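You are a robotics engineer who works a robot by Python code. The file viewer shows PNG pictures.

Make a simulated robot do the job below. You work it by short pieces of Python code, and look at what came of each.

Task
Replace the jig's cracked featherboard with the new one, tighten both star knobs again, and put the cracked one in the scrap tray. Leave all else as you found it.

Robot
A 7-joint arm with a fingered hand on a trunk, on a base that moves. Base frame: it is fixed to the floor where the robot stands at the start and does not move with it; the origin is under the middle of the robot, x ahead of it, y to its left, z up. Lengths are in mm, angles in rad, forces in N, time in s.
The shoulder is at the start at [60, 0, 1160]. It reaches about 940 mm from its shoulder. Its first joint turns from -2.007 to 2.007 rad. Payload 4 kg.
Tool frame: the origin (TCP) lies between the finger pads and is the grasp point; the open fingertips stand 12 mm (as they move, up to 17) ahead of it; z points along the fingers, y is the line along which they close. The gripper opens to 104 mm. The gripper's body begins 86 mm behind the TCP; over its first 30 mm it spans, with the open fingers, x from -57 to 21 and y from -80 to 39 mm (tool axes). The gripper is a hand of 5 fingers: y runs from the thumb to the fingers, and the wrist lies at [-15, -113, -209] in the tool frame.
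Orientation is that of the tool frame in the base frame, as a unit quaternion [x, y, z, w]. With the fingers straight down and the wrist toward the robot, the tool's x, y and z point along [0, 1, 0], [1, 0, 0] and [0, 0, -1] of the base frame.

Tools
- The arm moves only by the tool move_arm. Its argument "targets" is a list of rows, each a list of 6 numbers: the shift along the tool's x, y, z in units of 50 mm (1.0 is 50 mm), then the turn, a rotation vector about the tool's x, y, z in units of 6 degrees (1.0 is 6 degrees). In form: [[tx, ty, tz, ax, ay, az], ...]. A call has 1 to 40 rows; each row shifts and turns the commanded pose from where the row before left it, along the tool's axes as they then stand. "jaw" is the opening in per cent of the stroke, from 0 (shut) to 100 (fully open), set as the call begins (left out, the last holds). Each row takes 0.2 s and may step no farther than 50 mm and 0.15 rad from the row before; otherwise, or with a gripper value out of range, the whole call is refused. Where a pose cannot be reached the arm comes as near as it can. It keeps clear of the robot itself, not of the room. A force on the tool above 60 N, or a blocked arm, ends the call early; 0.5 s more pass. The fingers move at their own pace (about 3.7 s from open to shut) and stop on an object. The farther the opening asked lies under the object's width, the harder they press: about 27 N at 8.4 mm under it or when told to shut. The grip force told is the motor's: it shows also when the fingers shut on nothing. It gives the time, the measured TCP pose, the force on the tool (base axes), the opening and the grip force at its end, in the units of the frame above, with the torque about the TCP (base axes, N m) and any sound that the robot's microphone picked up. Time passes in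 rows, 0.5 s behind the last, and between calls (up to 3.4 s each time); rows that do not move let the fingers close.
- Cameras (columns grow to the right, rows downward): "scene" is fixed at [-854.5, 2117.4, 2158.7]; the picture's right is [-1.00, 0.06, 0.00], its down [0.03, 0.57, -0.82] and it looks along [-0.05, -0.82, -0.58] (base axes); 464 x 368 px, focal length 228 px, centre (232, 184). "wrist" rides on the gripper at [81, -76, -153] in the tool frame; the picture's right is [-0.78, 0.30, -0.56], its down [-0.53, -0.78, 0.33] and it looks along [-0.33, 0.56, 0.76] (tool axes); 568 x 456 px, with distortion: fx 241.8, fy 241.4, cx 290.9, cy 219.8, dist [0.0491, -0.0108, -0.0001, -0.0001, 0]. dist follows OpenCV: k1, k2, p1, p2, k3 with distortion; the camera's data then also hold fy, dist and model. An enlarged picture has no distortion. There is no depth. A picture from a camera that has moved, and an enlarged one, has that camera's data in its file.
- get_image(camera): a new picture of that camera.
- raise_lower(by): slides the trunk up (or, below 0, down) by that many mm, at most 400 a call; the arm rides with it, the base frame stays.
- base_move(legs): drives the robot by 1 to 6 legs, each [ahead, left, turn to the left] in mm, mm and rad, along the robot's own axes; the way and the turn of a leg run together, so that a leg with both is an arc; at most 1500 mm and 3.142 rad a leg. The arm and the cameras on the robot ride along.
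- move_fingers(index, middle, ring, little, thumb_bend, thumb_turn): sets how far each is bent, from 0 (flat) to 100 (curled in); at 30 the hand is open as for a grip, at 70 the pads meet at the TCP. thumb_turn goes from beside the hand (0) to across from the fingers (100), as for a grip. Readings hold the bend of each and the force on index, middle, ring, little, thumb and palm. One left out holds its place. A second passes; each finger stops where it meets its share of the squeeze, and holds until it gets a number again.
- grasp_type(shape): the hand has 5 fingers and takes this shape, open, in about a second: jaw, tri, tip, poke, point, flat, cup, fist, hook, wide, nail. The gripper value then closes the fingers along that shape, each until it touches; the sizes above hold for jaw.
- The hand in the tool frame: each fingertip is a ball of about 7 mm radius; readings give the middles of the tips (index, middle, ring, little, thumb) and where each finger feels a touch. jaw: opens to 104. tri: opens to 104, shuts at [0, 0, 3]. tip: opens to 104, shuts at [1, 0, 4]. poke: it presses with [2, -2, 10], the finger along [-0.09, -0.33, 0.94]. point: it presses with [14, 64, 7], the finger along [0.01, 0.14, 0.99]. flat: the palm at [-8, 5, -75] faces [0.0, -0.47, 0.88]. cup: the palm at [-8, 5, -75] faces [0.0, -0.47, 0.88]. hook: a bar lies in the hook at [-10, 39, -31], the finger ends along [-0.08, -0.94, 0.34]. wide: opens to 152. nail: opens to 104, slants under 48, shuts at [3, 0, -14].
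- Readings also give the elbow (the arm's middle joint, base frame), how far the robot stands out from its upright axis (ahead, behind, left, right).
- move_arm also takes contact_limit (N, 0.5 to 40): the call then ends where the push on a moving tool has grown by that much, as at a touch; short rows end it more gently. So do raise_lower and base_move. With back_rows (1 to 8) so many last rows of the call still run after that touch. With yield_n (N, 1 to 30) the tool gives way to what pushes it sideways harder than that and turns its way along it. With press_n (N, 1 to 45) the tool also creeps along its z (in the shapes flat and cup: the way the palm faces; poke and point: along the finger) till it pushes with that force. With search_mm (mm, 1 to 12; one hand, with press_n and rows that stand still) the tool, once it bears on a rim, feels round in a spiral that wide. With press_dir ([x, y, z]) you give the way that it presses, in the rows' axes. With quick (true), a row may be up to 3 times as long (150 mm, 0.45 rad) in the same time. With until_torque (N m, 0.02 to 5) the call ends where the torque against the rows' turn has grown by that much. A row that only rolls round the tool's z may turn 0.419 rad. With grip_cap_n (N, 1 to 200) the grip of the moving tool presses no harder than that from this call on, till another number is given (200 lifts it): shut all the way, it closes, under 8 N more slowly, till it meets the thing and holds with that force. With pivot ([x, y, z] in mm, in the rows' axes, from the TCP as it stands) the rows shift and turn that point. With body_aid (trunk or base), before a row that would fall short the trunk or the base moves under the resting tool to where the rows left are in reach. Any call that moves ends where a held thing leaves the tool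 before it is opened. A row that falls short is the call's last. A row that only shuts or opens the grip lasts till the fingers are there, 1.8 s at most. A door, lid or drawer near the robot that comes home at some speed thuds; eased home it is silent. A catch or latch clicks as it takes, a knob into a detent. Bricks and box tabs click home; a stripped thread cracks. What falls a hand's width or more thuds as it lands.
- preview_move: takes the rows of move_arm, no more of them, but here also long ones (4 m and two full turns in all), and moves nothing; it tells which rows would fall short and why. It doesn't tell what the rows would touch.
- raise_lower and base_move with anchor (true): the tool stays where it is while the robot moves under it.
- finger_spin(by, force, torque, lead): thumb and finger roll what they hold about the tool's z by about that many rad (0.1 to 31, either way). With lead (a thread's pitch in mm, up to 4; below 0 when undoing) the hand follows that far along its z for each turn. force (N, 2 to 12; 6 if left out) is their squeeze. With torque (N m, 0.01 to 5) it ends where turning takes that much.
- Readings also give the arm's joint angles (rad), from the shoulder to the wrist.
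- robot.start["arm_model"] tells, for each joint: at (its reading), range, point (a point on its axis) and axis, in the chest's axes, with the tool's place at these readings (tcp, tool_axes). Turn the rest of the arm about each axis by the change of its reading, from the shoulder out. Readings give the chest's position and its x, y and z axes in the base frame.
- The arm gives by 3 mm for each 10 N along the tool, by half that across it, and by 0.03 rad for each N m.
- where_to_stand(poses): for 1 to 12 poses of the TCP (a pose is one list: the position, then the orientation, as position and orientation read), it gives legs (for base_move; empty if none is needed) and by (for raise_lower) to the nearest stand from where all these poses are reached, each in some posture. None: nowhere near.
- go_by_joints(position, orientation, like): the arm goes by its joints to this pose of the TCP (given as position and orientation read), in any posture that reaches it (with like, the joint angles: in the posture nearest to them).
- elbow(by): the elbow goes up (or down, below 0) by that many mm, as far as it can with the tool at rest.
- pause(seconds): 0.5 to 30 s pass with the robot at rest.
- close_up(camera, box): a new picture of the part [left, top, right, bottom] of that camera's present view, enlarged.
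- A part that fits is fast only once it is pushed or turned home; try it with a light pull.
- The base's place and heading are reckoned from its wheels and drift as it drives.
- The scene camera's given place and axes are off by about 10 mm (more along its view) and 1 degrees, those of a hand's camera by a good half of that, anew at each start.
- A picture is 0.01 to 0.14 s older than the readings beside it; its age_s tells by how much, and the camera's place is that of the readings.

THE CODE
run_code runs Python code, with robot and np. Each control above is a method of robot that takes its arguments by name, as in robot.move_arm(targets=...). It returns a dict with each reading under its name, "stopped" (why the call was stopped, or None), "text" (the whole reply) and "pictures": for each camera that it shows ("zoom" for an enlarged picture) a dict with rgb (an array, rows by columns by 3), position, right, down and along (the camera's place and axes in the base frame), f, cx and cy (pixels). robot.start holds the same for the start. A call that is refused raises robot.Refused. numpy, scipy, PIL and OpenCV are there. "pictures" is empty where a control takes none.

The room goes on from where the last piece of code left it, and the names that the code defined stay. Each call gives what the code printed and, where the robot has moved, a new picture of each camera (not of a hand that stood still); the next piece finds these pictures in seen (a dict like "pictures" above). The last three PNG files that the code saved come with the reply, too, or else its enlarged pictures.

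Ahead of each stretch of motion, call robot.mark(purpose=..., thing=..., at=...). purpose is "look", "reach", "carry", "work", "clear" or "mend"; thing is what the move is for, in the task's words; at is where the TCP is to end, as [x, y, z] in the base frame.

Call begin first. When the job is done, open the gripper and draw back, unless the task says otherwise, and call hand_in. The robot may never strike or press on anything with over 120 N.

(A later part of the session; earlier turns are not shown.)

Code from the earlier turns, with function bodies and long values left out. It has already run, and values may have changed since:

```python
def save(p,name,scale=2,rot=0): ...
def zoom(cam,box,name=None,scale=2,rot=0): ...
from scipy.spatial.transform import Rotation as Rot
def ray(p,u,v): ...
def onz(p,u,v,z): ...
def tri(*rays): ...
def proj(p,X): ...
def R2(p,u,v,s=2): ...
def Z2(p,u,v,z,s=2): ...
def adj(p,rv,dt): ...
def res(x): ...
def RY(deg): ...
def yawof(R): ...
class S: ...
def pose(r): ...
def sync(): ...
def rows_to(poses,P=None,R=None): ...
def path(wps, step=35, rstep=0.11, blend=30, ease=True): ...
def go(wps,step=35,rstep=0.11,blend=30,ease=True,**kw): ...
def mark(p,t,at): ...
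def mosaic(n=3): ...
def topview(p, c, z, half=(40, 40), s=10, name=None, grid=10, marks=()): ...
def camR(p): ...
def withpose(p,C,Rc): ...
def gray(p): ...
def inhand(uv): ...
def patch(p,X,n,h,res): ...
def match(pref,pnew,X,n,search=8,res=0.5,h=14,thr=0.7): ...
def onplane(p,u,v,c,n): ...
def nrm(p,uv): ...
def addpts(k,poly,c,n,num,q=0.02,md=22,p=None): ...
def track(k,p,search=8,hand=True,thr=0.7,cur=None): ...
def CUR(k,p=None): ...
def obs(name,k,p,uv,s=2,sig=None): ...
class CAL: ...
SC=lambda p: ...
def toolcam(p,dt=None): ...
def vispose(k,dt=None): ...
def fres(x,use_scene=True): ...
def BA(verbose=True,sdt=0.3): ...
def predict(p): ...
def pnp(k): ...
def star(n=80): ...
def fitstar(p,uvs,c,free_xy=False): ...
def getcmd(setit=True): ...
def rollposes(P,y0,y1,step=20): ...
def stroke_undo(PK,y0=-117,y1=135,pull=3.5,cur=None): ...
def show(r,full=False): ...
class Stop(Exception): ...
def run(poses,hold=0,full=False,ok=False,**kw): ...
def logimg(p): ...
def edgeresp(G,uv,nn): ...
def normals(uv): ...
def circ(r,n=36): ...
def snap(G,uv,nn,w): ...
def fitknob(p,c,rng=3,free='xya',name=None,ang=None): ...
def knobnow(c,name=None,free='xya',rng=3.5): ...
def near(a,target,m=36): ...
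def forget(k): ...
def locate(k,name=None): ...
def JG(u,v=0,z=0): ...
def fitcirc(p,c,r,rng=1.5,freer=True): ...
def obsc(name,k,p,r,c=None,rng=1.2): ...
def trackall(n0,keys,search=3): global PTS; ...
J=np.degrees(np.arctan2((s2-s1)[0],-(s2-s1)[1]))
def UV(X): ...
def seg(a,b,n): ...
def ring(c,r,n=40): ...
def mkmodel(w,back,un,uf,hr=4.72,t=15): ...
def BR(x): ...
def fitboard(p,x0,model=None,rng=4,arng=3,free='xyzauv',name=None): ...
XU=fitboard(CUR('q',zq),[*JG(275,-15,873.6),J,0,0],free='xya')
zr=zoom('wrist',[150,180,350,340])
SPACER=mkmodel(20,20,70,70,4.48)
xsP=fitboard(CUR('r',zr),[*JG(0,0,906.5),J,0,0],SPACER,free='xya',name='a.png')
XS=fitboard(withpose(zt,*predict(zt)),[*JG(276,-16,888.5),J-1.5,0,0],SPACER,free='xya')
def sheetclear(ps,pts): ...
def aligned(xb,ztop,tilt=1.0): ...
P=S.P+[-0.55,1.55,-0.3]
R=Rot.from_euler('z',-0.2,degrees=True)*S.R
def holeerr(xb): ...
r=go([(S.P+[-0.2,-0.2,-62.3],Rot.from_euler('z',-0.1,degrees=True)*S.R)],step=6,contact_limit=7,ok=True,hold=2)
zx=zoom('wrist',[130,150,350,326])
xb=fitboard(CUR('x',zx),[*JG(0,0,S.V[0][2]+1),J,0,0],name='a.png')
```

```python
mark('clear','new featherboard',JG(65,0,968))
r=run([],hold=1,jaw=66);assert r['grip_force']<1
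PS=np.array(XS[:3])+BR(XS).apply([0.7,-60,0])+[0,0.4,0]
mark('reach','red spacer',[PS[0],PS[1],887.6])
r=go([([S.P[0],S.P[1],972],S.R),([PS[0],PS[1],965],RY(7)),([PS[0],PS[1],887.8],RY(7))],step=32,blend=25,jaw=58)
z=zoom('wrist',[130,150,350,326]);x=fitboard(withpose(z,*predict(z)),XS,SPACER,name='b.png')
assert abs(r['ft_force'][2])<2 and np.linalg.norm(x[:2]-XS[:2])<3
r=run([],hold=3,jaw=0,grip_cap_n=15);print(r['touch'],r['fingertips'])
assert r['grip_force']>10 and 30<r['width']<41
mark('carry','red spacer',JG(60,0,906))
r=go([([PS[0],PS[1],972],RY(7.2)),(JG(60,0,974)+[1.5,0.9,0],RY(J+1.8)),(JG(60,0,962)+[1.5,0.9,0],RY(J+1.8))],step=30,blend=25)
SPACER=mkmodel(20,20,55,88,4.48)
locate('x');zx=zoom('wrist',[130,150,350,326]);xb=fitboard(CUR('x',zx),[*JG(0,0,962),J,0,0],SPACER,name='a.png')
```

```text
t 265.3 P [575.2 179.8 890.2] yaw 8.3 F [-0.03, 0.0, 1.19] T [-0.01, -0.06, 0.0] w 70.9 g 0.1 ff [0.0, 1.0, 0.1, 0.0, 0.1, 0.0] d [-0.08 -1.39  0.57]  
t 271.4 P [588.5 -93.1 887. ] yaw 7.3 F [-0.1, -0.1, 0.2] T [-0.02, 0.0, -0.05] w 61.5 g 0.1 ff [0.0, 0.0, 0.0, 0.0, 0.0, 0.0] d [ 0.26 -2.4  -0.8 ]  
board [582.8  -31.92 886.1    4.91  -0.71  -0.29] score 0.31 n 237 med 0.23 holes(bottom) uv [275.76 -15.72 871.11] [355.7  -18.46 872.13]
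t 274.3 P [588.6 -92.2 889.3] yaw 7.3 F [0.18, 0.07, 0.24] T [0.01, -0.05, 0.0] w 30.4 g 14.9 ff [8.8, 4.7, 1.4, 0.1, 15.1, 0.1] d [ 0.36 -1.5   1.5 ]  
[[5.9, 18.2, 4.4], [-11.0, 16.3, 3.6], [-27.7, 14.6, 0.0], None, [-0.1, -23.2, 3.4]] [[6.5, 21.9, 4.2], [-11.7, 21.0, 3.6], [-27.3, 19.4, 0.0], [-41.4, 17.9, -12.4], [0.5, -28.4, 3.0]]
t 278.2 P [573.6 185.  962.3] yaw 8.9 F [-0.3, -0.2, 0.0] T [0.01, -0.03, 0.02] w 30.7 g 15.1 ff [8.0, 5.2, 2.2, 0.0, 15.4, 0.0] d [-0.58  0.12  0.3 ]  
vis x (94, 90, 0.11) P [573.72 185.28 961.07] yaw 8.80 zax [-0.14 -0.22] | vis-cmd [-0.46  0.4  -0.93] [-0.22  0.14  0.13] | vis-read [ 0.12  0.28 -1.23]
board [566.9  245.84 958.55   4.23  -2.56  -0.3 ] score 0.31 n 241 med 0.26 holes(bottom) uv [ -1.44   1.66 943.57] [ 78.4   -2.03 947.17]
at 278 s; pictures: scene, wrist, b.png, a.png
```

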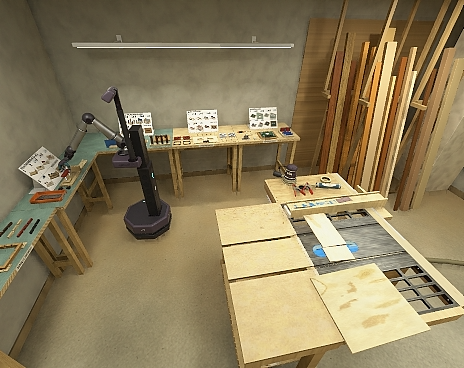

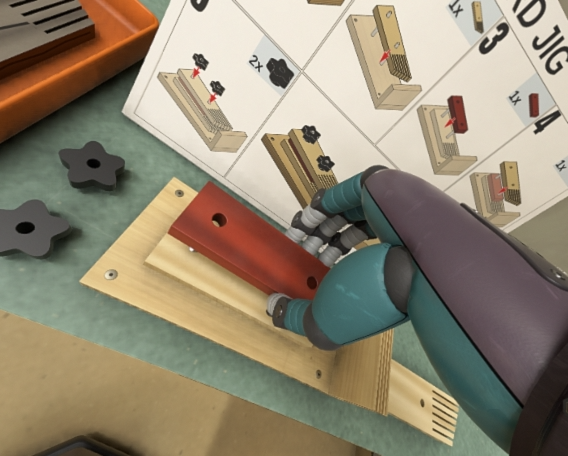

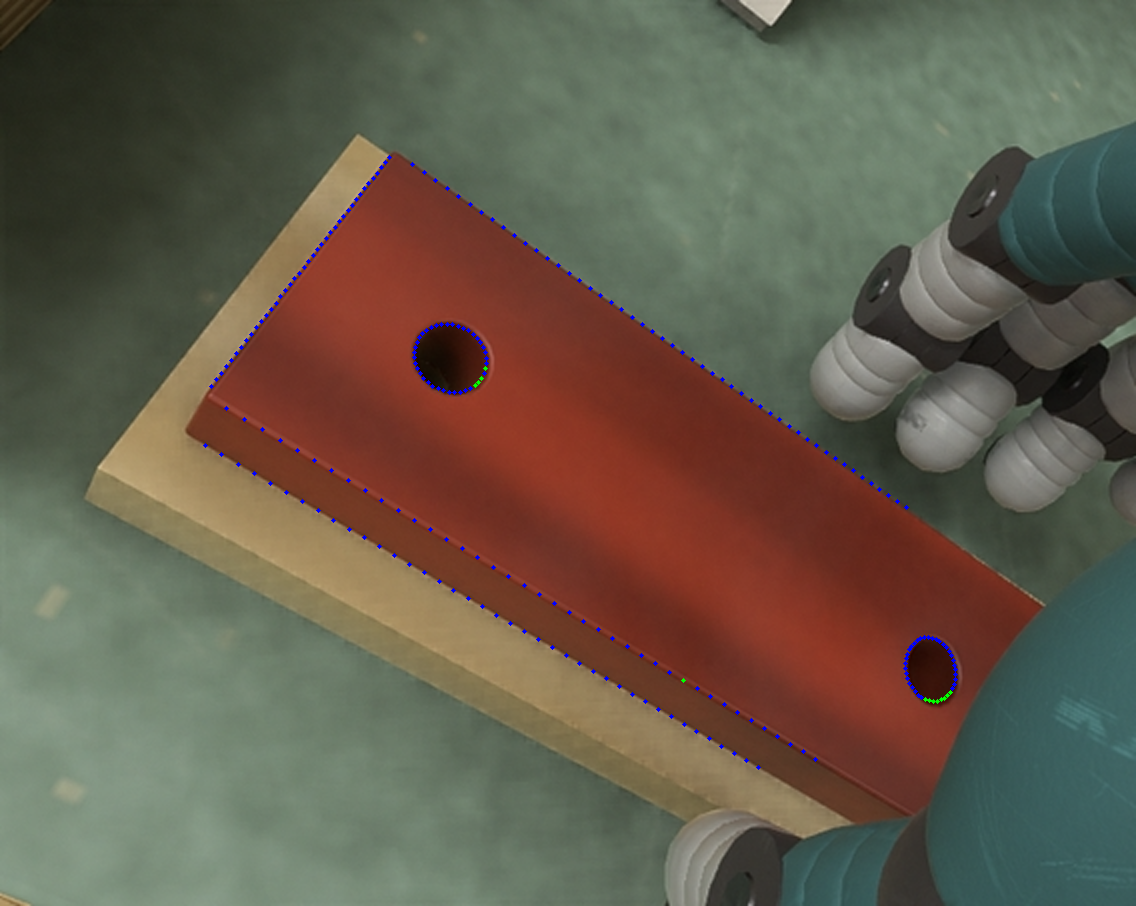

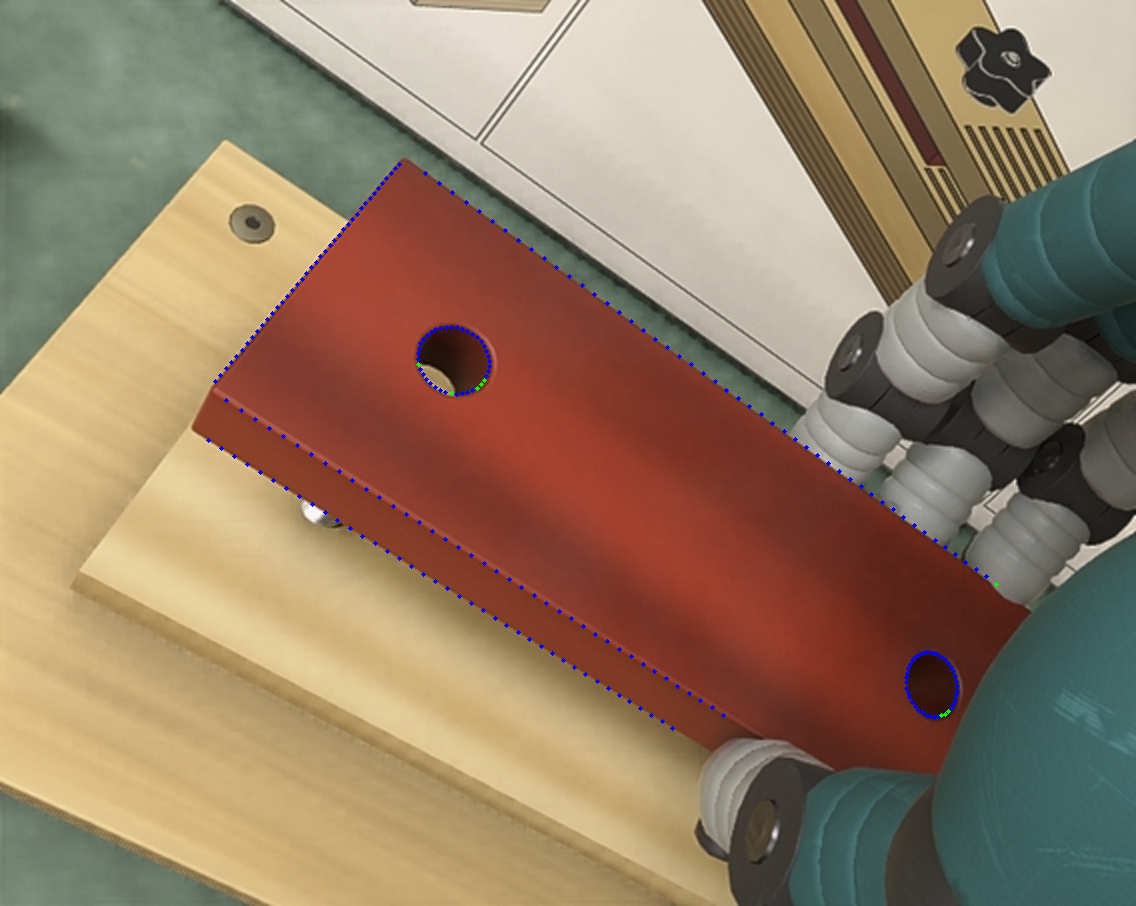

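```python
def spmodel(p,x,rho,un=55,uf=88,back=20,holes=True):
    C=BR(x).inv().apply(p['position']-np.array(x[:3]));w=20;parts=[]
    def sil(s,out):
        Q,T=s;n=np.cross(T,Q-C);n/=np.linalg.norm(n,axis=1,keepdims=True);n*=np.sign((n*out).sum(1))[:,None];return Q+rho*n,T
    parts.append(sil(seg([-w+1,back-rho,-rho],[w-1,back-rho,-rho],40),np.array([0,1,0])))
    parts.append(sil(seg([w-rho,back,-rho],[w-rho,-uf,-rho],50),np.array([1,0,0])))
    parts.append(sil(seg([-w+rho,back,-15+rho],[-w+rho,-un,-15+rho],40),np.array([-1,0,0])))
    parts.append(seg([-w+0.15*rho,back,-0.5*rho],[-w+0.15*rho,-un,-0.5*rho],30))
    if holes:
      for u in(0,80):
        Q,T=ring([0,-u,-rho],4.48+rho);inn=np.array([0,-u,-rho])-Q;S_,_=sil((Q,T),inn)
        F,_=ring([0,-u,-0.6*rho],4.48+0.08*rho);far=(inn*(C-Q)).sum(1)>0
        parts.append((np.where(far[:,None],F,S_),T))
    return np.vstack([q[0] for q in parts]),np.vstack([q[1] for q in parts])
pz=withpose(z,*predict(z))
UPM=(lambda parts:(np.vstack([q[0] for q in parts]),np.vstack([q[1] for q in parts])))([seg([-28,25,0],[28,25,0],40),seg([-28,25,0],[-28,-50,0],40),seg([-28,25,-15],[-28,-50,-15],40),seg([28,25,0],[28,20,0],12),seg([-28,25,0],[-28,25,-15],10)])
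xu=fitboard(pz,XU,UPM)
for rho in(0.4,0.8,1.2):
    print(rho)
    fitboard(CUR('r',zr),xsP,spmodel(CUR('r',zr),xsP,rho,70,80),rng=0.7,arng=0.4)
    fitboard(pz,x,spmodel(pz,x,rho),rng=0.7,arng=0.4)
    fitboard(CUR('x',zx),xb,spmodel(CUR('x',zx),xb,rho),rng=0.7,arng=0.4)
zoom('wrist',[160,175,250,250],'a.png');zoom('scene',[53,158,83,184],'b.png')
```

```text
board [581.93 -31.79 873.64   5.79  -0.05  -0.03] score 0.31 n 142 med 0.19 holes(bottom) uv [275.34 -16.62 858.64] [355.33 -18.13 858.71]
0.4
board [564.76 245.29 908.77   6.92   0.2   -0.55] score 0.29 n 182 med 0.23 holes(bottom) uv [ -1.86  -0.37 893.77] [ 78.14  -0.31 893.59]
board [582.38 -31.98 887.24   4.97  -0.4    0.06] score 0.31 n 239 med 0.25 holes(bottom) uv [275.67 -16.23 872.24] [355.62 -18.89 872.79]
board [566.54 245.79 959.52   4.37  -2.12   0.14] score 0.32 n 238 med 0.25 holes(bottom) uv [ -1.56   1.2  944.53] [ 78.31  -2.29 947.46]
0.8
board [564.52 245.27 909.56   6.74  -0.35  -0.33] score 0.29 n 179 med 0.25 holes(bottom) uv [ -1.73  -0.69 894.56] [ 78.27  -0.87 895.09]
board [582.05 -32.03 888.13   5.15  -0.01   0.33] score 0.31 n 238 med 0.24 holes(bottom) uv [275.57 -16.62 873.13] [355.54 -19.02 873.1 ]
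board [566.16 245.76 960.45   4.56  -1.72   0.32] score 0.32 n 238 med 0.24 holes(bottom) uv [ -1.68   0.78 945.46] [ 78.22  -2.43 947.81]
1.2
board [564.15 245.32 910.71   6.86   0.02  -0.13] score 0.29 n 182 med 0.23 holes(bottom) uv [ -1.92  -1.09 895.71] [ 78.08  -1.11 895.7 ]
board [581.74 -32.07 888.96   5.3    0.28   0.6 ] score 0.31 n 239 med 0.25 holes(bottom) uv [275.49 -17.   873.96] [355.46 -19.19 873.49]
board [565.81 245.72 961.36   4.78  -1.31   0.62] score 0.32 n 239 med 0.24 holes(bottom) uv [ -1.8    0.37 946.36] [ 78.13  -2.54 948.12]
at 278 s; pictures: a.png, b.png
```

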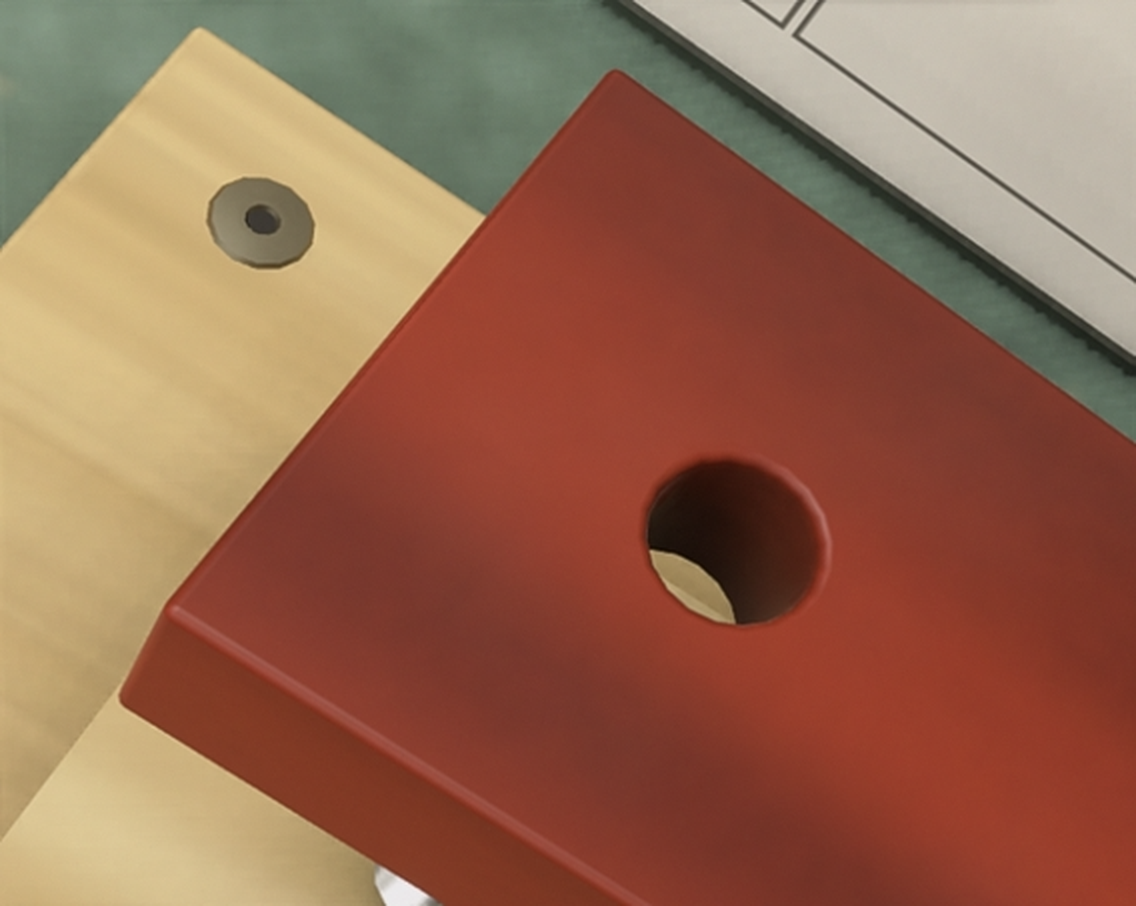

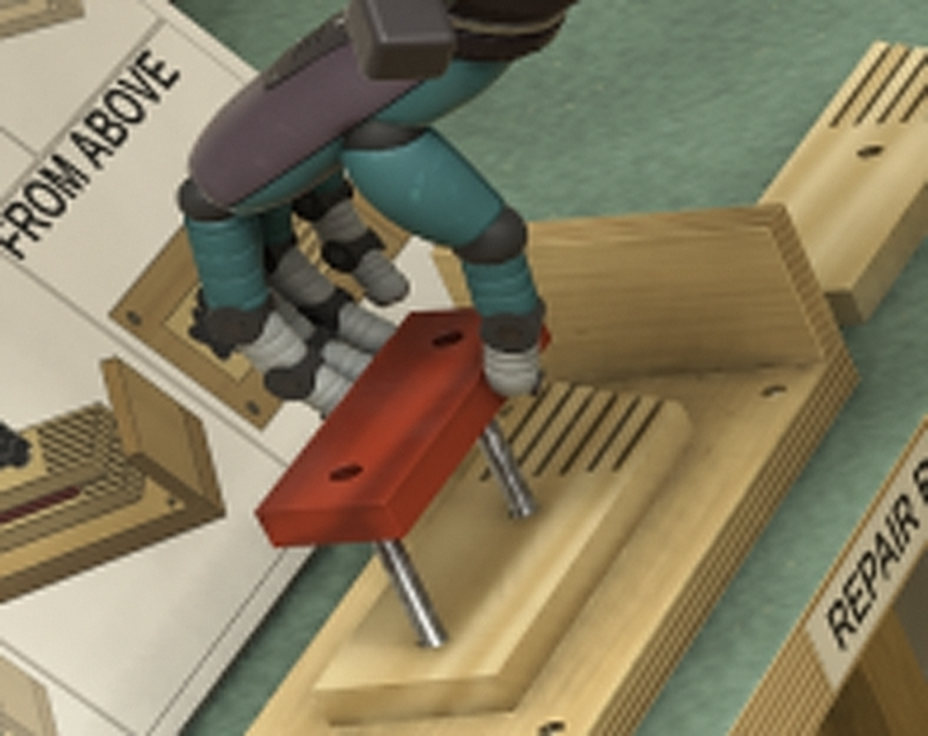

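```python
def fitsp(z0):
    locate('x');zx=zoom('wrist',[130,150,350,326]);p=CUR('x',zx);x0=np.array([*JG(0,0,z0),J,0,0])
    x=fitboard(p,x0,spmodel(p,x0,0.85));return fitboard(p,x,spmodel(p,x,0.85),rng=0.35,arng=0,name='a.png')
xb=fitboard(CUR('x',zx),xb,spmodel(CUR('x',zx),xb,0.85),rng=0.7,arng=0.4)
P,R=aligned(xb,960.6,1.0);P=P+[0,0.7,0]
r=go([(P,R)],step=3,rstep=0.025)
xb=fitsp(960.6)
```

```text
board [566.12 245.76 960.56   4.59  -1.67   0.36] score 0.32 n 238 med 0.20 holes(bottom) uv [ -1.7    0.74 945.57] [ 78.21  -2.44 947.85]
t 279.6 P [576.4 184.1 959.9] yaw 11.0 F [0.2, -0.7, -0.3] T [-0.02, 0.07, 0.0] w 30.7 g 15.8 ff [7.9, 5.2, 2.1, 0.0, 15.6, 0.0] d [ 0.44  0.37 -0.42]  
vis x (86, 84, 0.12) P [575.77 183.08 958.88] yaw 10.85 zax [0.18 1.52] | vis-cmd [-0.19 -0.65 -1.44] [-0.16  0.11 -0.09] | vis-read [-0.63 -1.02 -1.02]
board [566.   243.22 960.17   6.66   0.09   0.07] score 0.32 n 237 med 0.24 holes(bottom) uv [  0.36   0.44 945.17] [ 80.36   0.15 945.04]
board [566.   243.22 960.17   6.66   0.09   0.07] score 0.32 n 237 med 0.24 holes(bottom) uv [  0.36   0.44 945.17] [ 80.36   0.15 945.04]
at 280 s; pictures: scene, wrist, a.png
```

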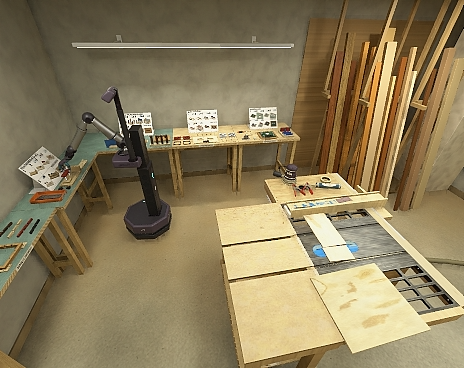

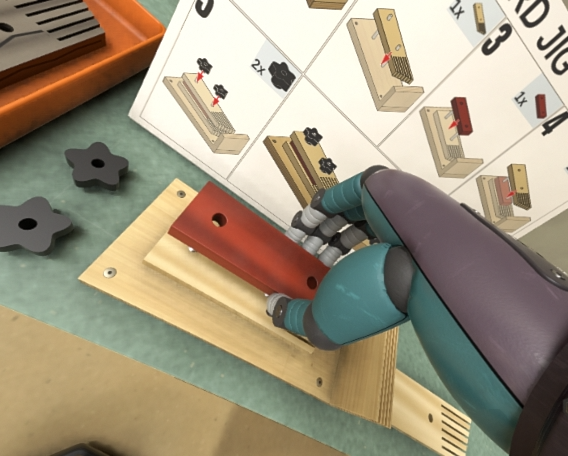

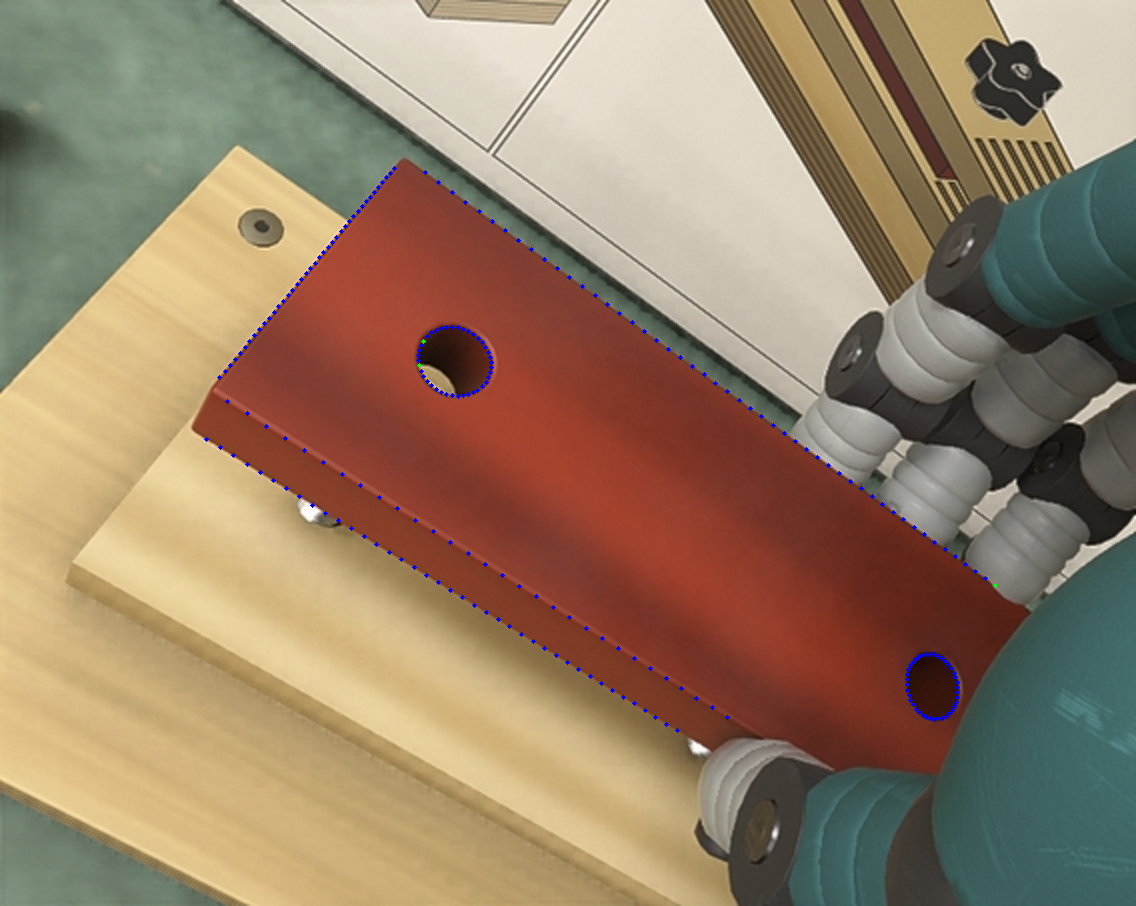

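```python
def slide(dz,dxy=(0,0)):
    P0=S.P+[*dxy,0];zs=[1.2,2.4,3.6,4.8,7,11];n=int(np.ceil((dz-11-4)/5));zs+=list(np.linspace(11,dz-4,n+1)[1:])+[dz-1.5,dz]
    r=run([(P0-[0,0,q],S.R) for q in zs],contact_limit=4.5,ok=True,hold=2)
    if r['stopped']: getcmd()
    return r
r=slide(960.17-906.5+1.2,(-0.4,0.4));print(r['touch'])
xb=fitsp(S.last['position'][2]+1);zoom('scene',[53,158,83,184],'b.png')
```

```text
t 283.3 P [574.5 182.3 905.6] yaw 10.9 F [0.12, 0.14, 2.26] T [-0.02, 0.02, 0.04] w 30.7 g 14.4 ff [8.0, 4.9, 2.0, 0.0, 15.2, 0.0] d [-1.06 -1.83  0.15]  
[[5.7, 16.4, 3.4], [-10.9, 16.3, 3.9], [-27.1, 15.4, -0.4], None, [-0.1, -23.2, 2.6]]
vis x (68, 65, 0.19) P [575.76 182.59 905.04] yaw 10.85 zax [0.26 1.52] | vis-cmd [ 0.2  -1.54 -0.41] [-0.17  0.03 -0.1 ] | vis-read [ 1.26  0.29 -0.56]
board [566.29 242.96 906.17   6.41  -0.04   0.03] score 0.30 n 211 med 0.23 holes(bottom) uv [  0.68   0.71 891.17] [ 80.68   0.07 891.21]
board [566.28 242.96 906.19   6.41  -0.03   0.02] score 0.30 n 210 med 0.23 holes(bottom) uv [  0.69   0.7  891.19] [ 80.68   0.05 891.24]
at 283 s; pictures: scene, wrist, a.png, b.png
```

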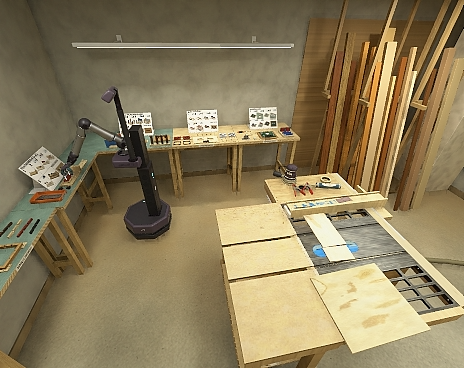

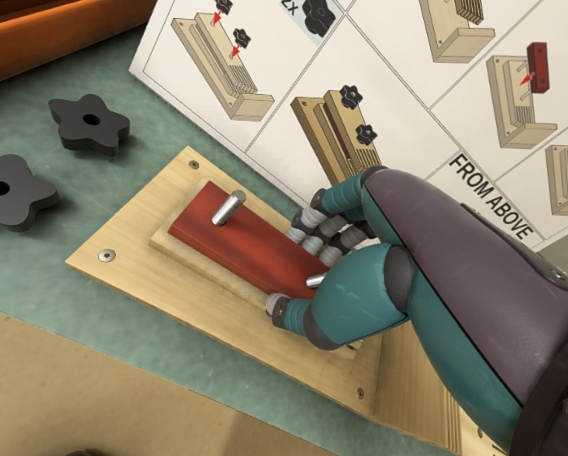

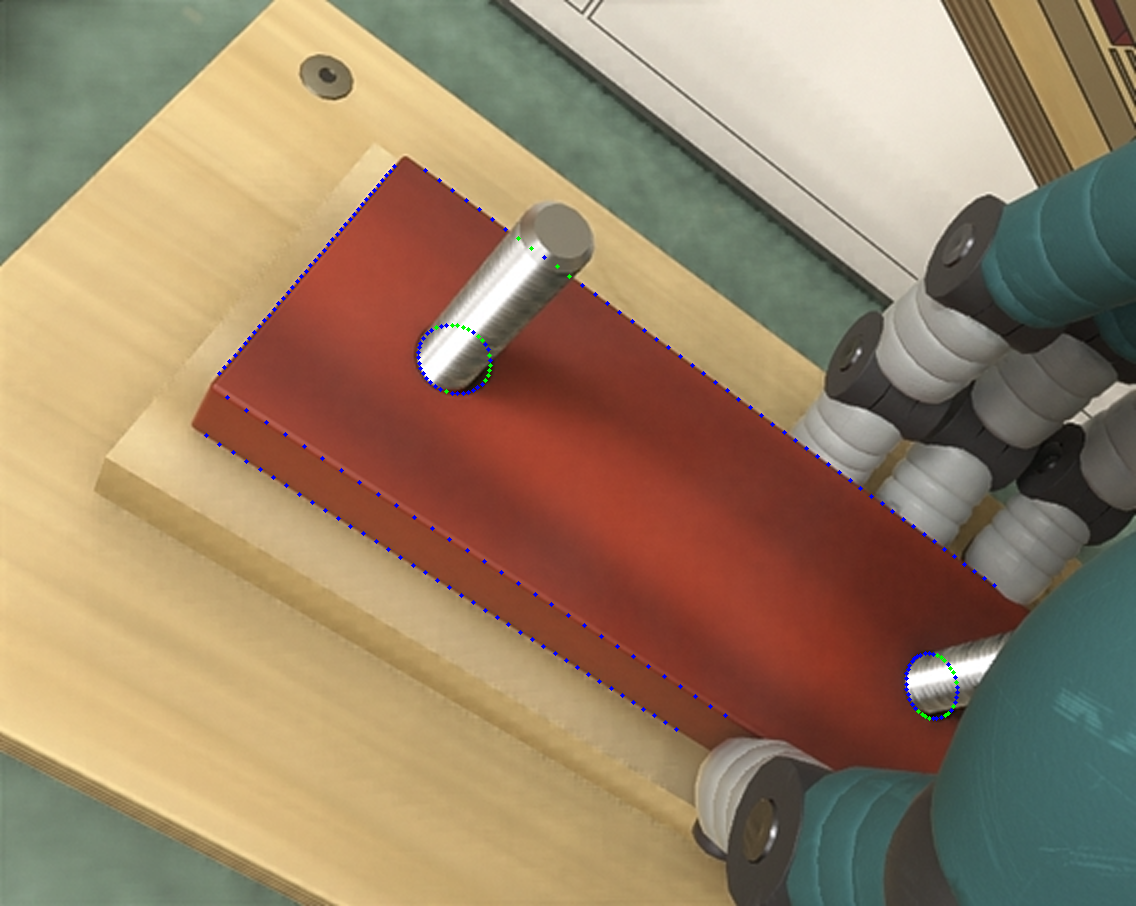

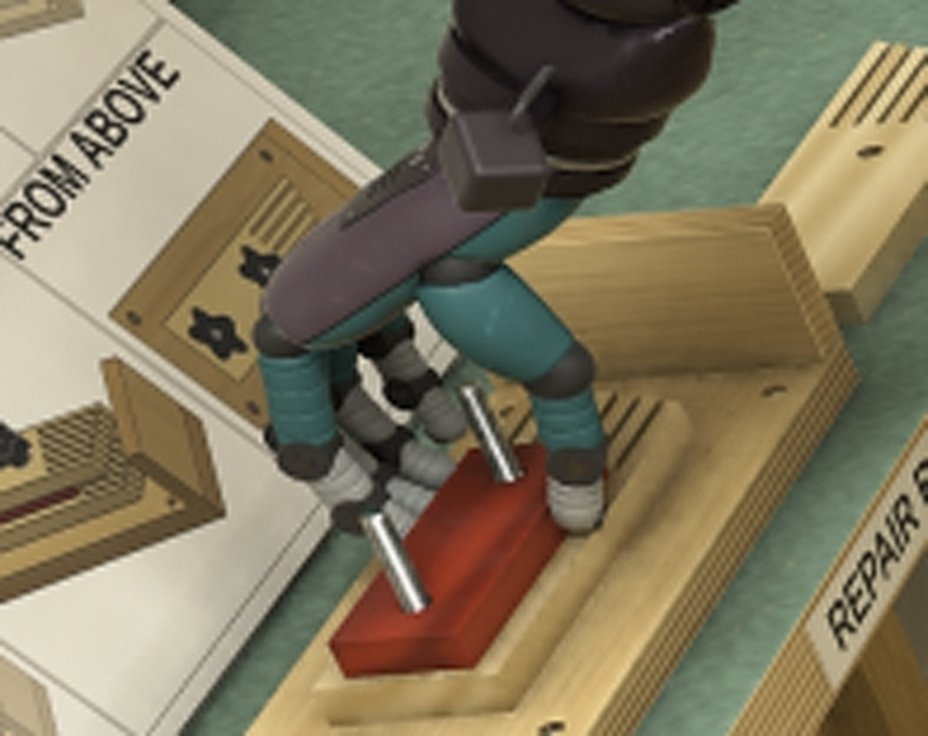

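```python
mark('clear','red spacer',JG(62,0,968))
r=run([],hold=1,jaw=60);assert r['grip_force']<1
PU=np.array(xu[:3])+BR(xu).apply([0.8,-62,0])+[0,0.6,0]
mark('reach','upper featherboard',[PU[0],PU[1],872.5])
r=go([([S.P[0],S.P[1],972],RY(9)),([PU[0],PU[1],962],RY(6.6)),([PU[0],PU[1],872.7],RY(6.6))],step=32,blend=25,jaw=70)
z=zoom('wrist',[130,150,350,326]);x=fitboard(withpose(z,*predict(z)),xu,name='b.png')
assert abs(r['ft_force'][2])<2.5 and np.linalg.norm(x[:2]-xu[:2])<4
r=run([],hold=3,jaw=0,grip_cap_n=16);print(r['touch'],r['fingertips'])
assert r['grip_force']>10 and 45<r['width']<56
mark('carry','upper featherboard',JG(62,0,921))
r=go([([PU[0],PU[1],972],RY(6.8)),(JG(62,0,975)+[1.6,0.5,0],RY(J+1.5)),(JG(62,0,963.5)+[1.6,0.5,0],RY(J+1.5))],step=30,blend=25)
def fitfb(z0):
    locate('x');zx=zoom('wrist',[130,150,350,326]);return fitboard(CUR('x',zx),[*JG(0,0,z0),J,0,0],name='a.png')
xb=fitfb(963.5)
```

```text
t 284.7 P [575.2 183.6 905.4] yaw 10.9 F [-0.01, -0.01, 1.26] T [0.0, -0.01, 0.02] w 64.5 g 0.0 ff [0.1, 0.0, 0.0, 0.0, 0.0, 0.0] d [-0.36 -0.53 -0.05]  
t 289.1 P [587.8 -93.8 874.5] yaw 6.6 F [0.5, -0.2, -0.3] T [0.0, 0.02, 0.01] w 74.6 g 0.1 ff [0.0, 0.0, 0.0, 0.0, 0.0, 0.1] d [-1.18 -1.01  1.8 ]  
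board [580.84 -29.14 873.87   5.78   0.13  -0.05] score 0.31 n 250 med 0.24 holes(bottom) uv [272.54 -17.38 858.87] [352.52 -18.9  858.7 ]
t 291.1 P [587.8 -93.8 874.4] yaw 6.6 F [0.11, -0.05, 0.19] T [0.01, -0.05, -0.03] w 47.6 g 16.1 ff [8.4, 5.4, 2.1, 0.1, 15.8, 0.0] d [-1.18 -1.01  1.7 ]  
[[6.2, 26.3, 4.2], [-10.6, 24.0, 3.5], [-26.4, 23.6, -0.6], None, [0.9, -29.8, 2.8]] [[5.2, 30.3, 4.0], [-12.8, 30.0, 3.9], [-28.3, 29.2, 0.6], [-43.2, 25.7, -12.4], [0.8, -35.5, 2.7]]
t 295.3 P [573.8 184.6 963.3] yaw 8.4 F [0.1, -0.1, -1.8] T [0.01, 0.0, -0.01] w 47.0 g 15.5 ff [8.2, 5.5, 2.4, 0.0, 16.3, 0.0] d [-0.72  2.11 -0.2 ]  
vis x (137, 132, 0.11) P [573.02 183.22 963.  ] yaw 8.49 zax [ 0.13 -0.04] | vis-cmd [-1.5   0.73 -0.5 ] [-0.04 -0.13  0.12] | vis-read [-0.78 -1.38 -0.3 ]
board [563.85 245.54 964.38   6.33  -0.09   0.29] score 0.30 n 242 med 0.24 holes(bottom) uv [ -2.16  -1.48 949.38] [ 77.84  -2.23 949.46]
at 295 s; pictures: scene, wrist, b.png, a.png
```

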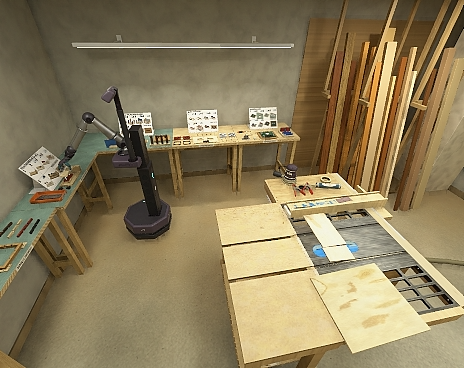

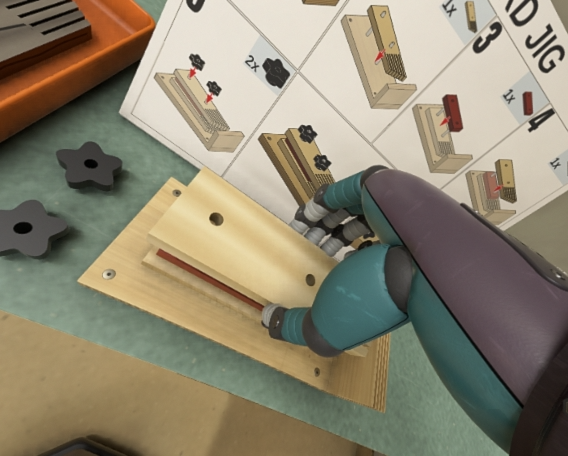

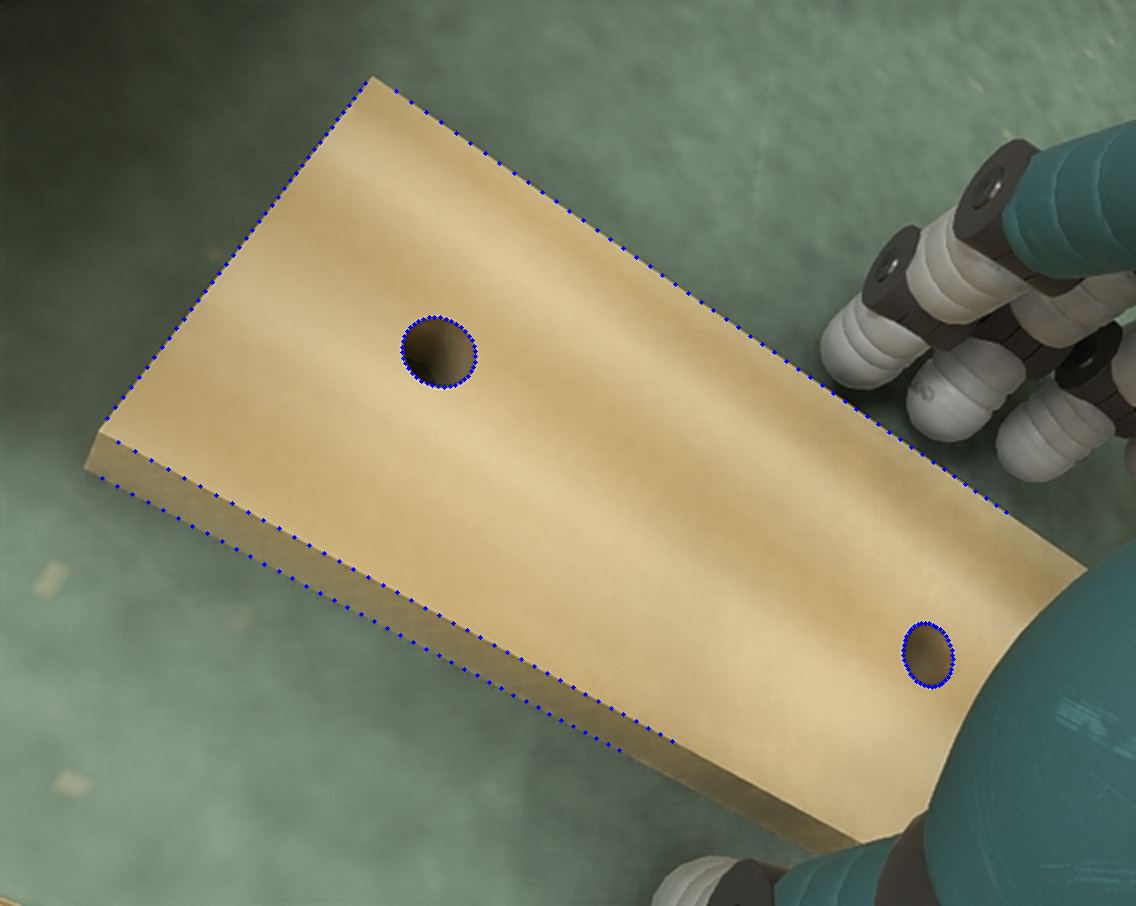

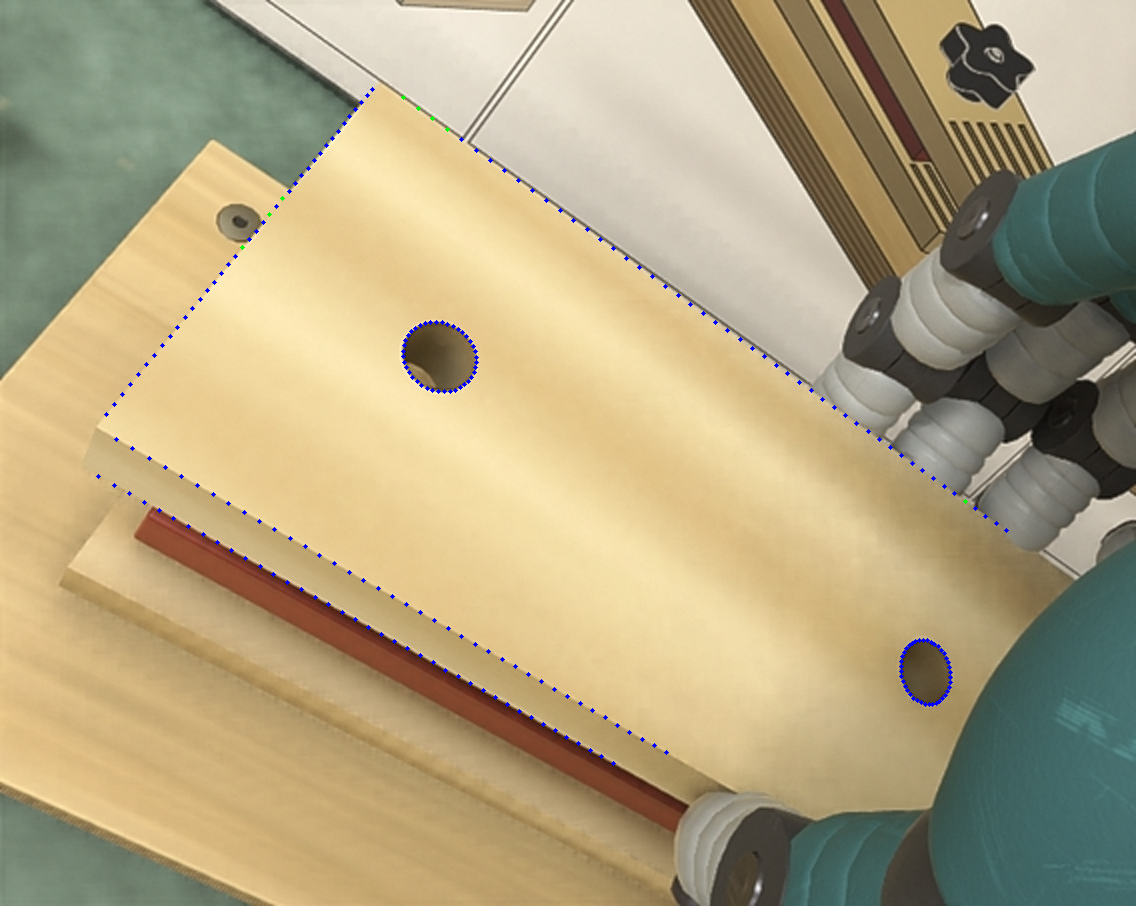

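```python
P,R=aligned(xb,960.5,0.6);P=P+[-0.6,1.5,0]
r=go([(P,R)],step=2.5,ease=False)
xb=fitfb(960.5)
if holeerr(xb)<0.9:
    e=JG(40)-(BR(xb).apply([0,-40,-15])+xb[:3])
    r=slide(xb[2]-921.5+1.2,e[:2]+[-0.2,0.3])
    xb=fitfb(S.last['position'][2]+1);zoom('scene',[53,158,83,184],'b.png')
```

```text
t 296.1 P [574.3 181.6 959.4] yaw 8.9 F [0.2, 0.4, -0.7] T [0.02, 0.0, 0.01] w 47.0 g 15.6 ff [8.2, 5.6, 2.5, 0.1, 16.3, 0.1] d [-1.88 -0.5  -0.17]  
vis x (134, 130, 0.08) P [574.47 181.27 959.36] yaw 8.88 zax [ 0.08 -0.08] | vis-cmd [-1.71 -0.83 -0.21] [-0.13  0.1  -0.03] | vis-read [ 0.17 -0.33 -0.04]
board [564.89 243.53 960.64   6.71  -0.19   0.35] score 0.30 n 247 med 0.21 holes(bottom) uv [ -0.01  -0.7  945.64] [ 79.99  -0.93 945.85]
at 296 s; pictures: scene, wrist, a.png
```

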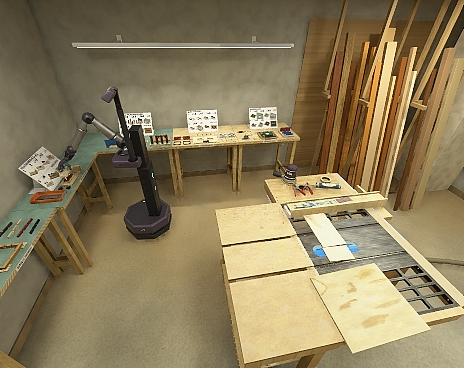

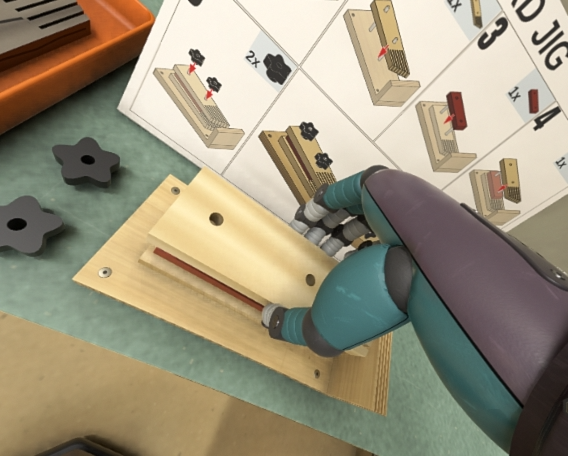

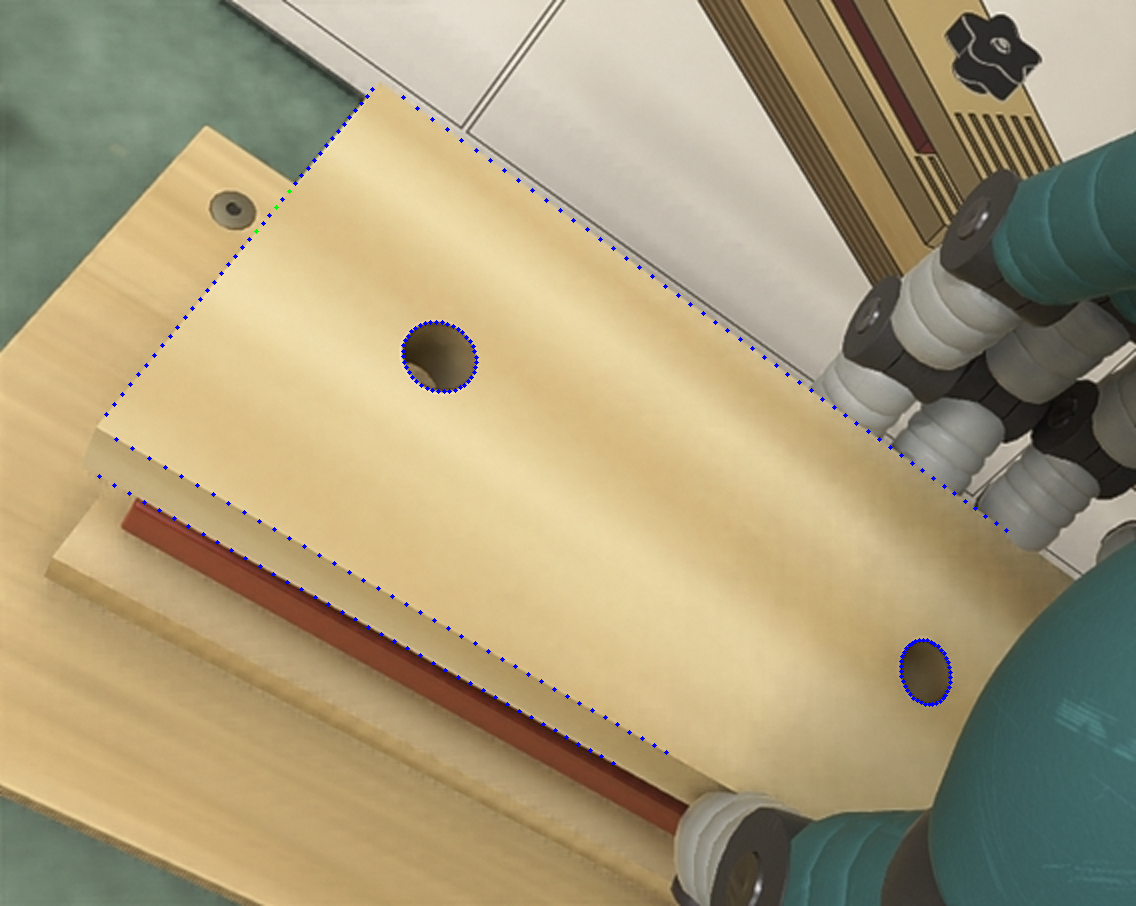

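```python
r=slide(xb[2]-921.5+1.0,(0.35,0.4))
xb=fitfb(S.last['position'][2]+1);zoom('scene',[53,158,83,184],'b.png')
```

```text
t 299.9 P [577.1 182.7 920.6] yaw 8.9 F [-1.8, 0.15, 2.4] T [0.05, -0.02, -0.02] w 47.0 g 15.8 ff [8.3, 5.4, 2.4, 0.1, 16.3, 0.0] d [0.57 0.2  1.17] stopped in row 16: the force on the tool changed by as much as was asked; the commanded pose now lies on the row's line, as far along as the tool got ["stopped in row 16: the force on the tool changed by as much as was asked; the commanded pose now lies on the row's line, as far along as the tool got"]
cmd [576.78 182.24 920.58] yaw 8.98 zax [0.19 0.07] diff to tracked [ 0.24 -0.26  1.15] [ 0.01 -0.02  0.07]
vis x (77, 76, 0.09) P [576.33 181.34 920.13] yaw 8.93 zax [ 0.07 -0.07] | vis-cmd [-0.44 -0.9  -0.45] [-0.13  0.12 -0.05] | vis-read [-0.77 -1.36 -0.47]
board [565.5  243.64 922.04   7.36   0.2    0.08] score 0.29 n 224 med 0.22 holes(bottom) uv [ -0.15  -0.01 907.04] [ 79.85   0.68 906.75]
at 300 s; pictures: scene, wrist, a.png, b.png
```

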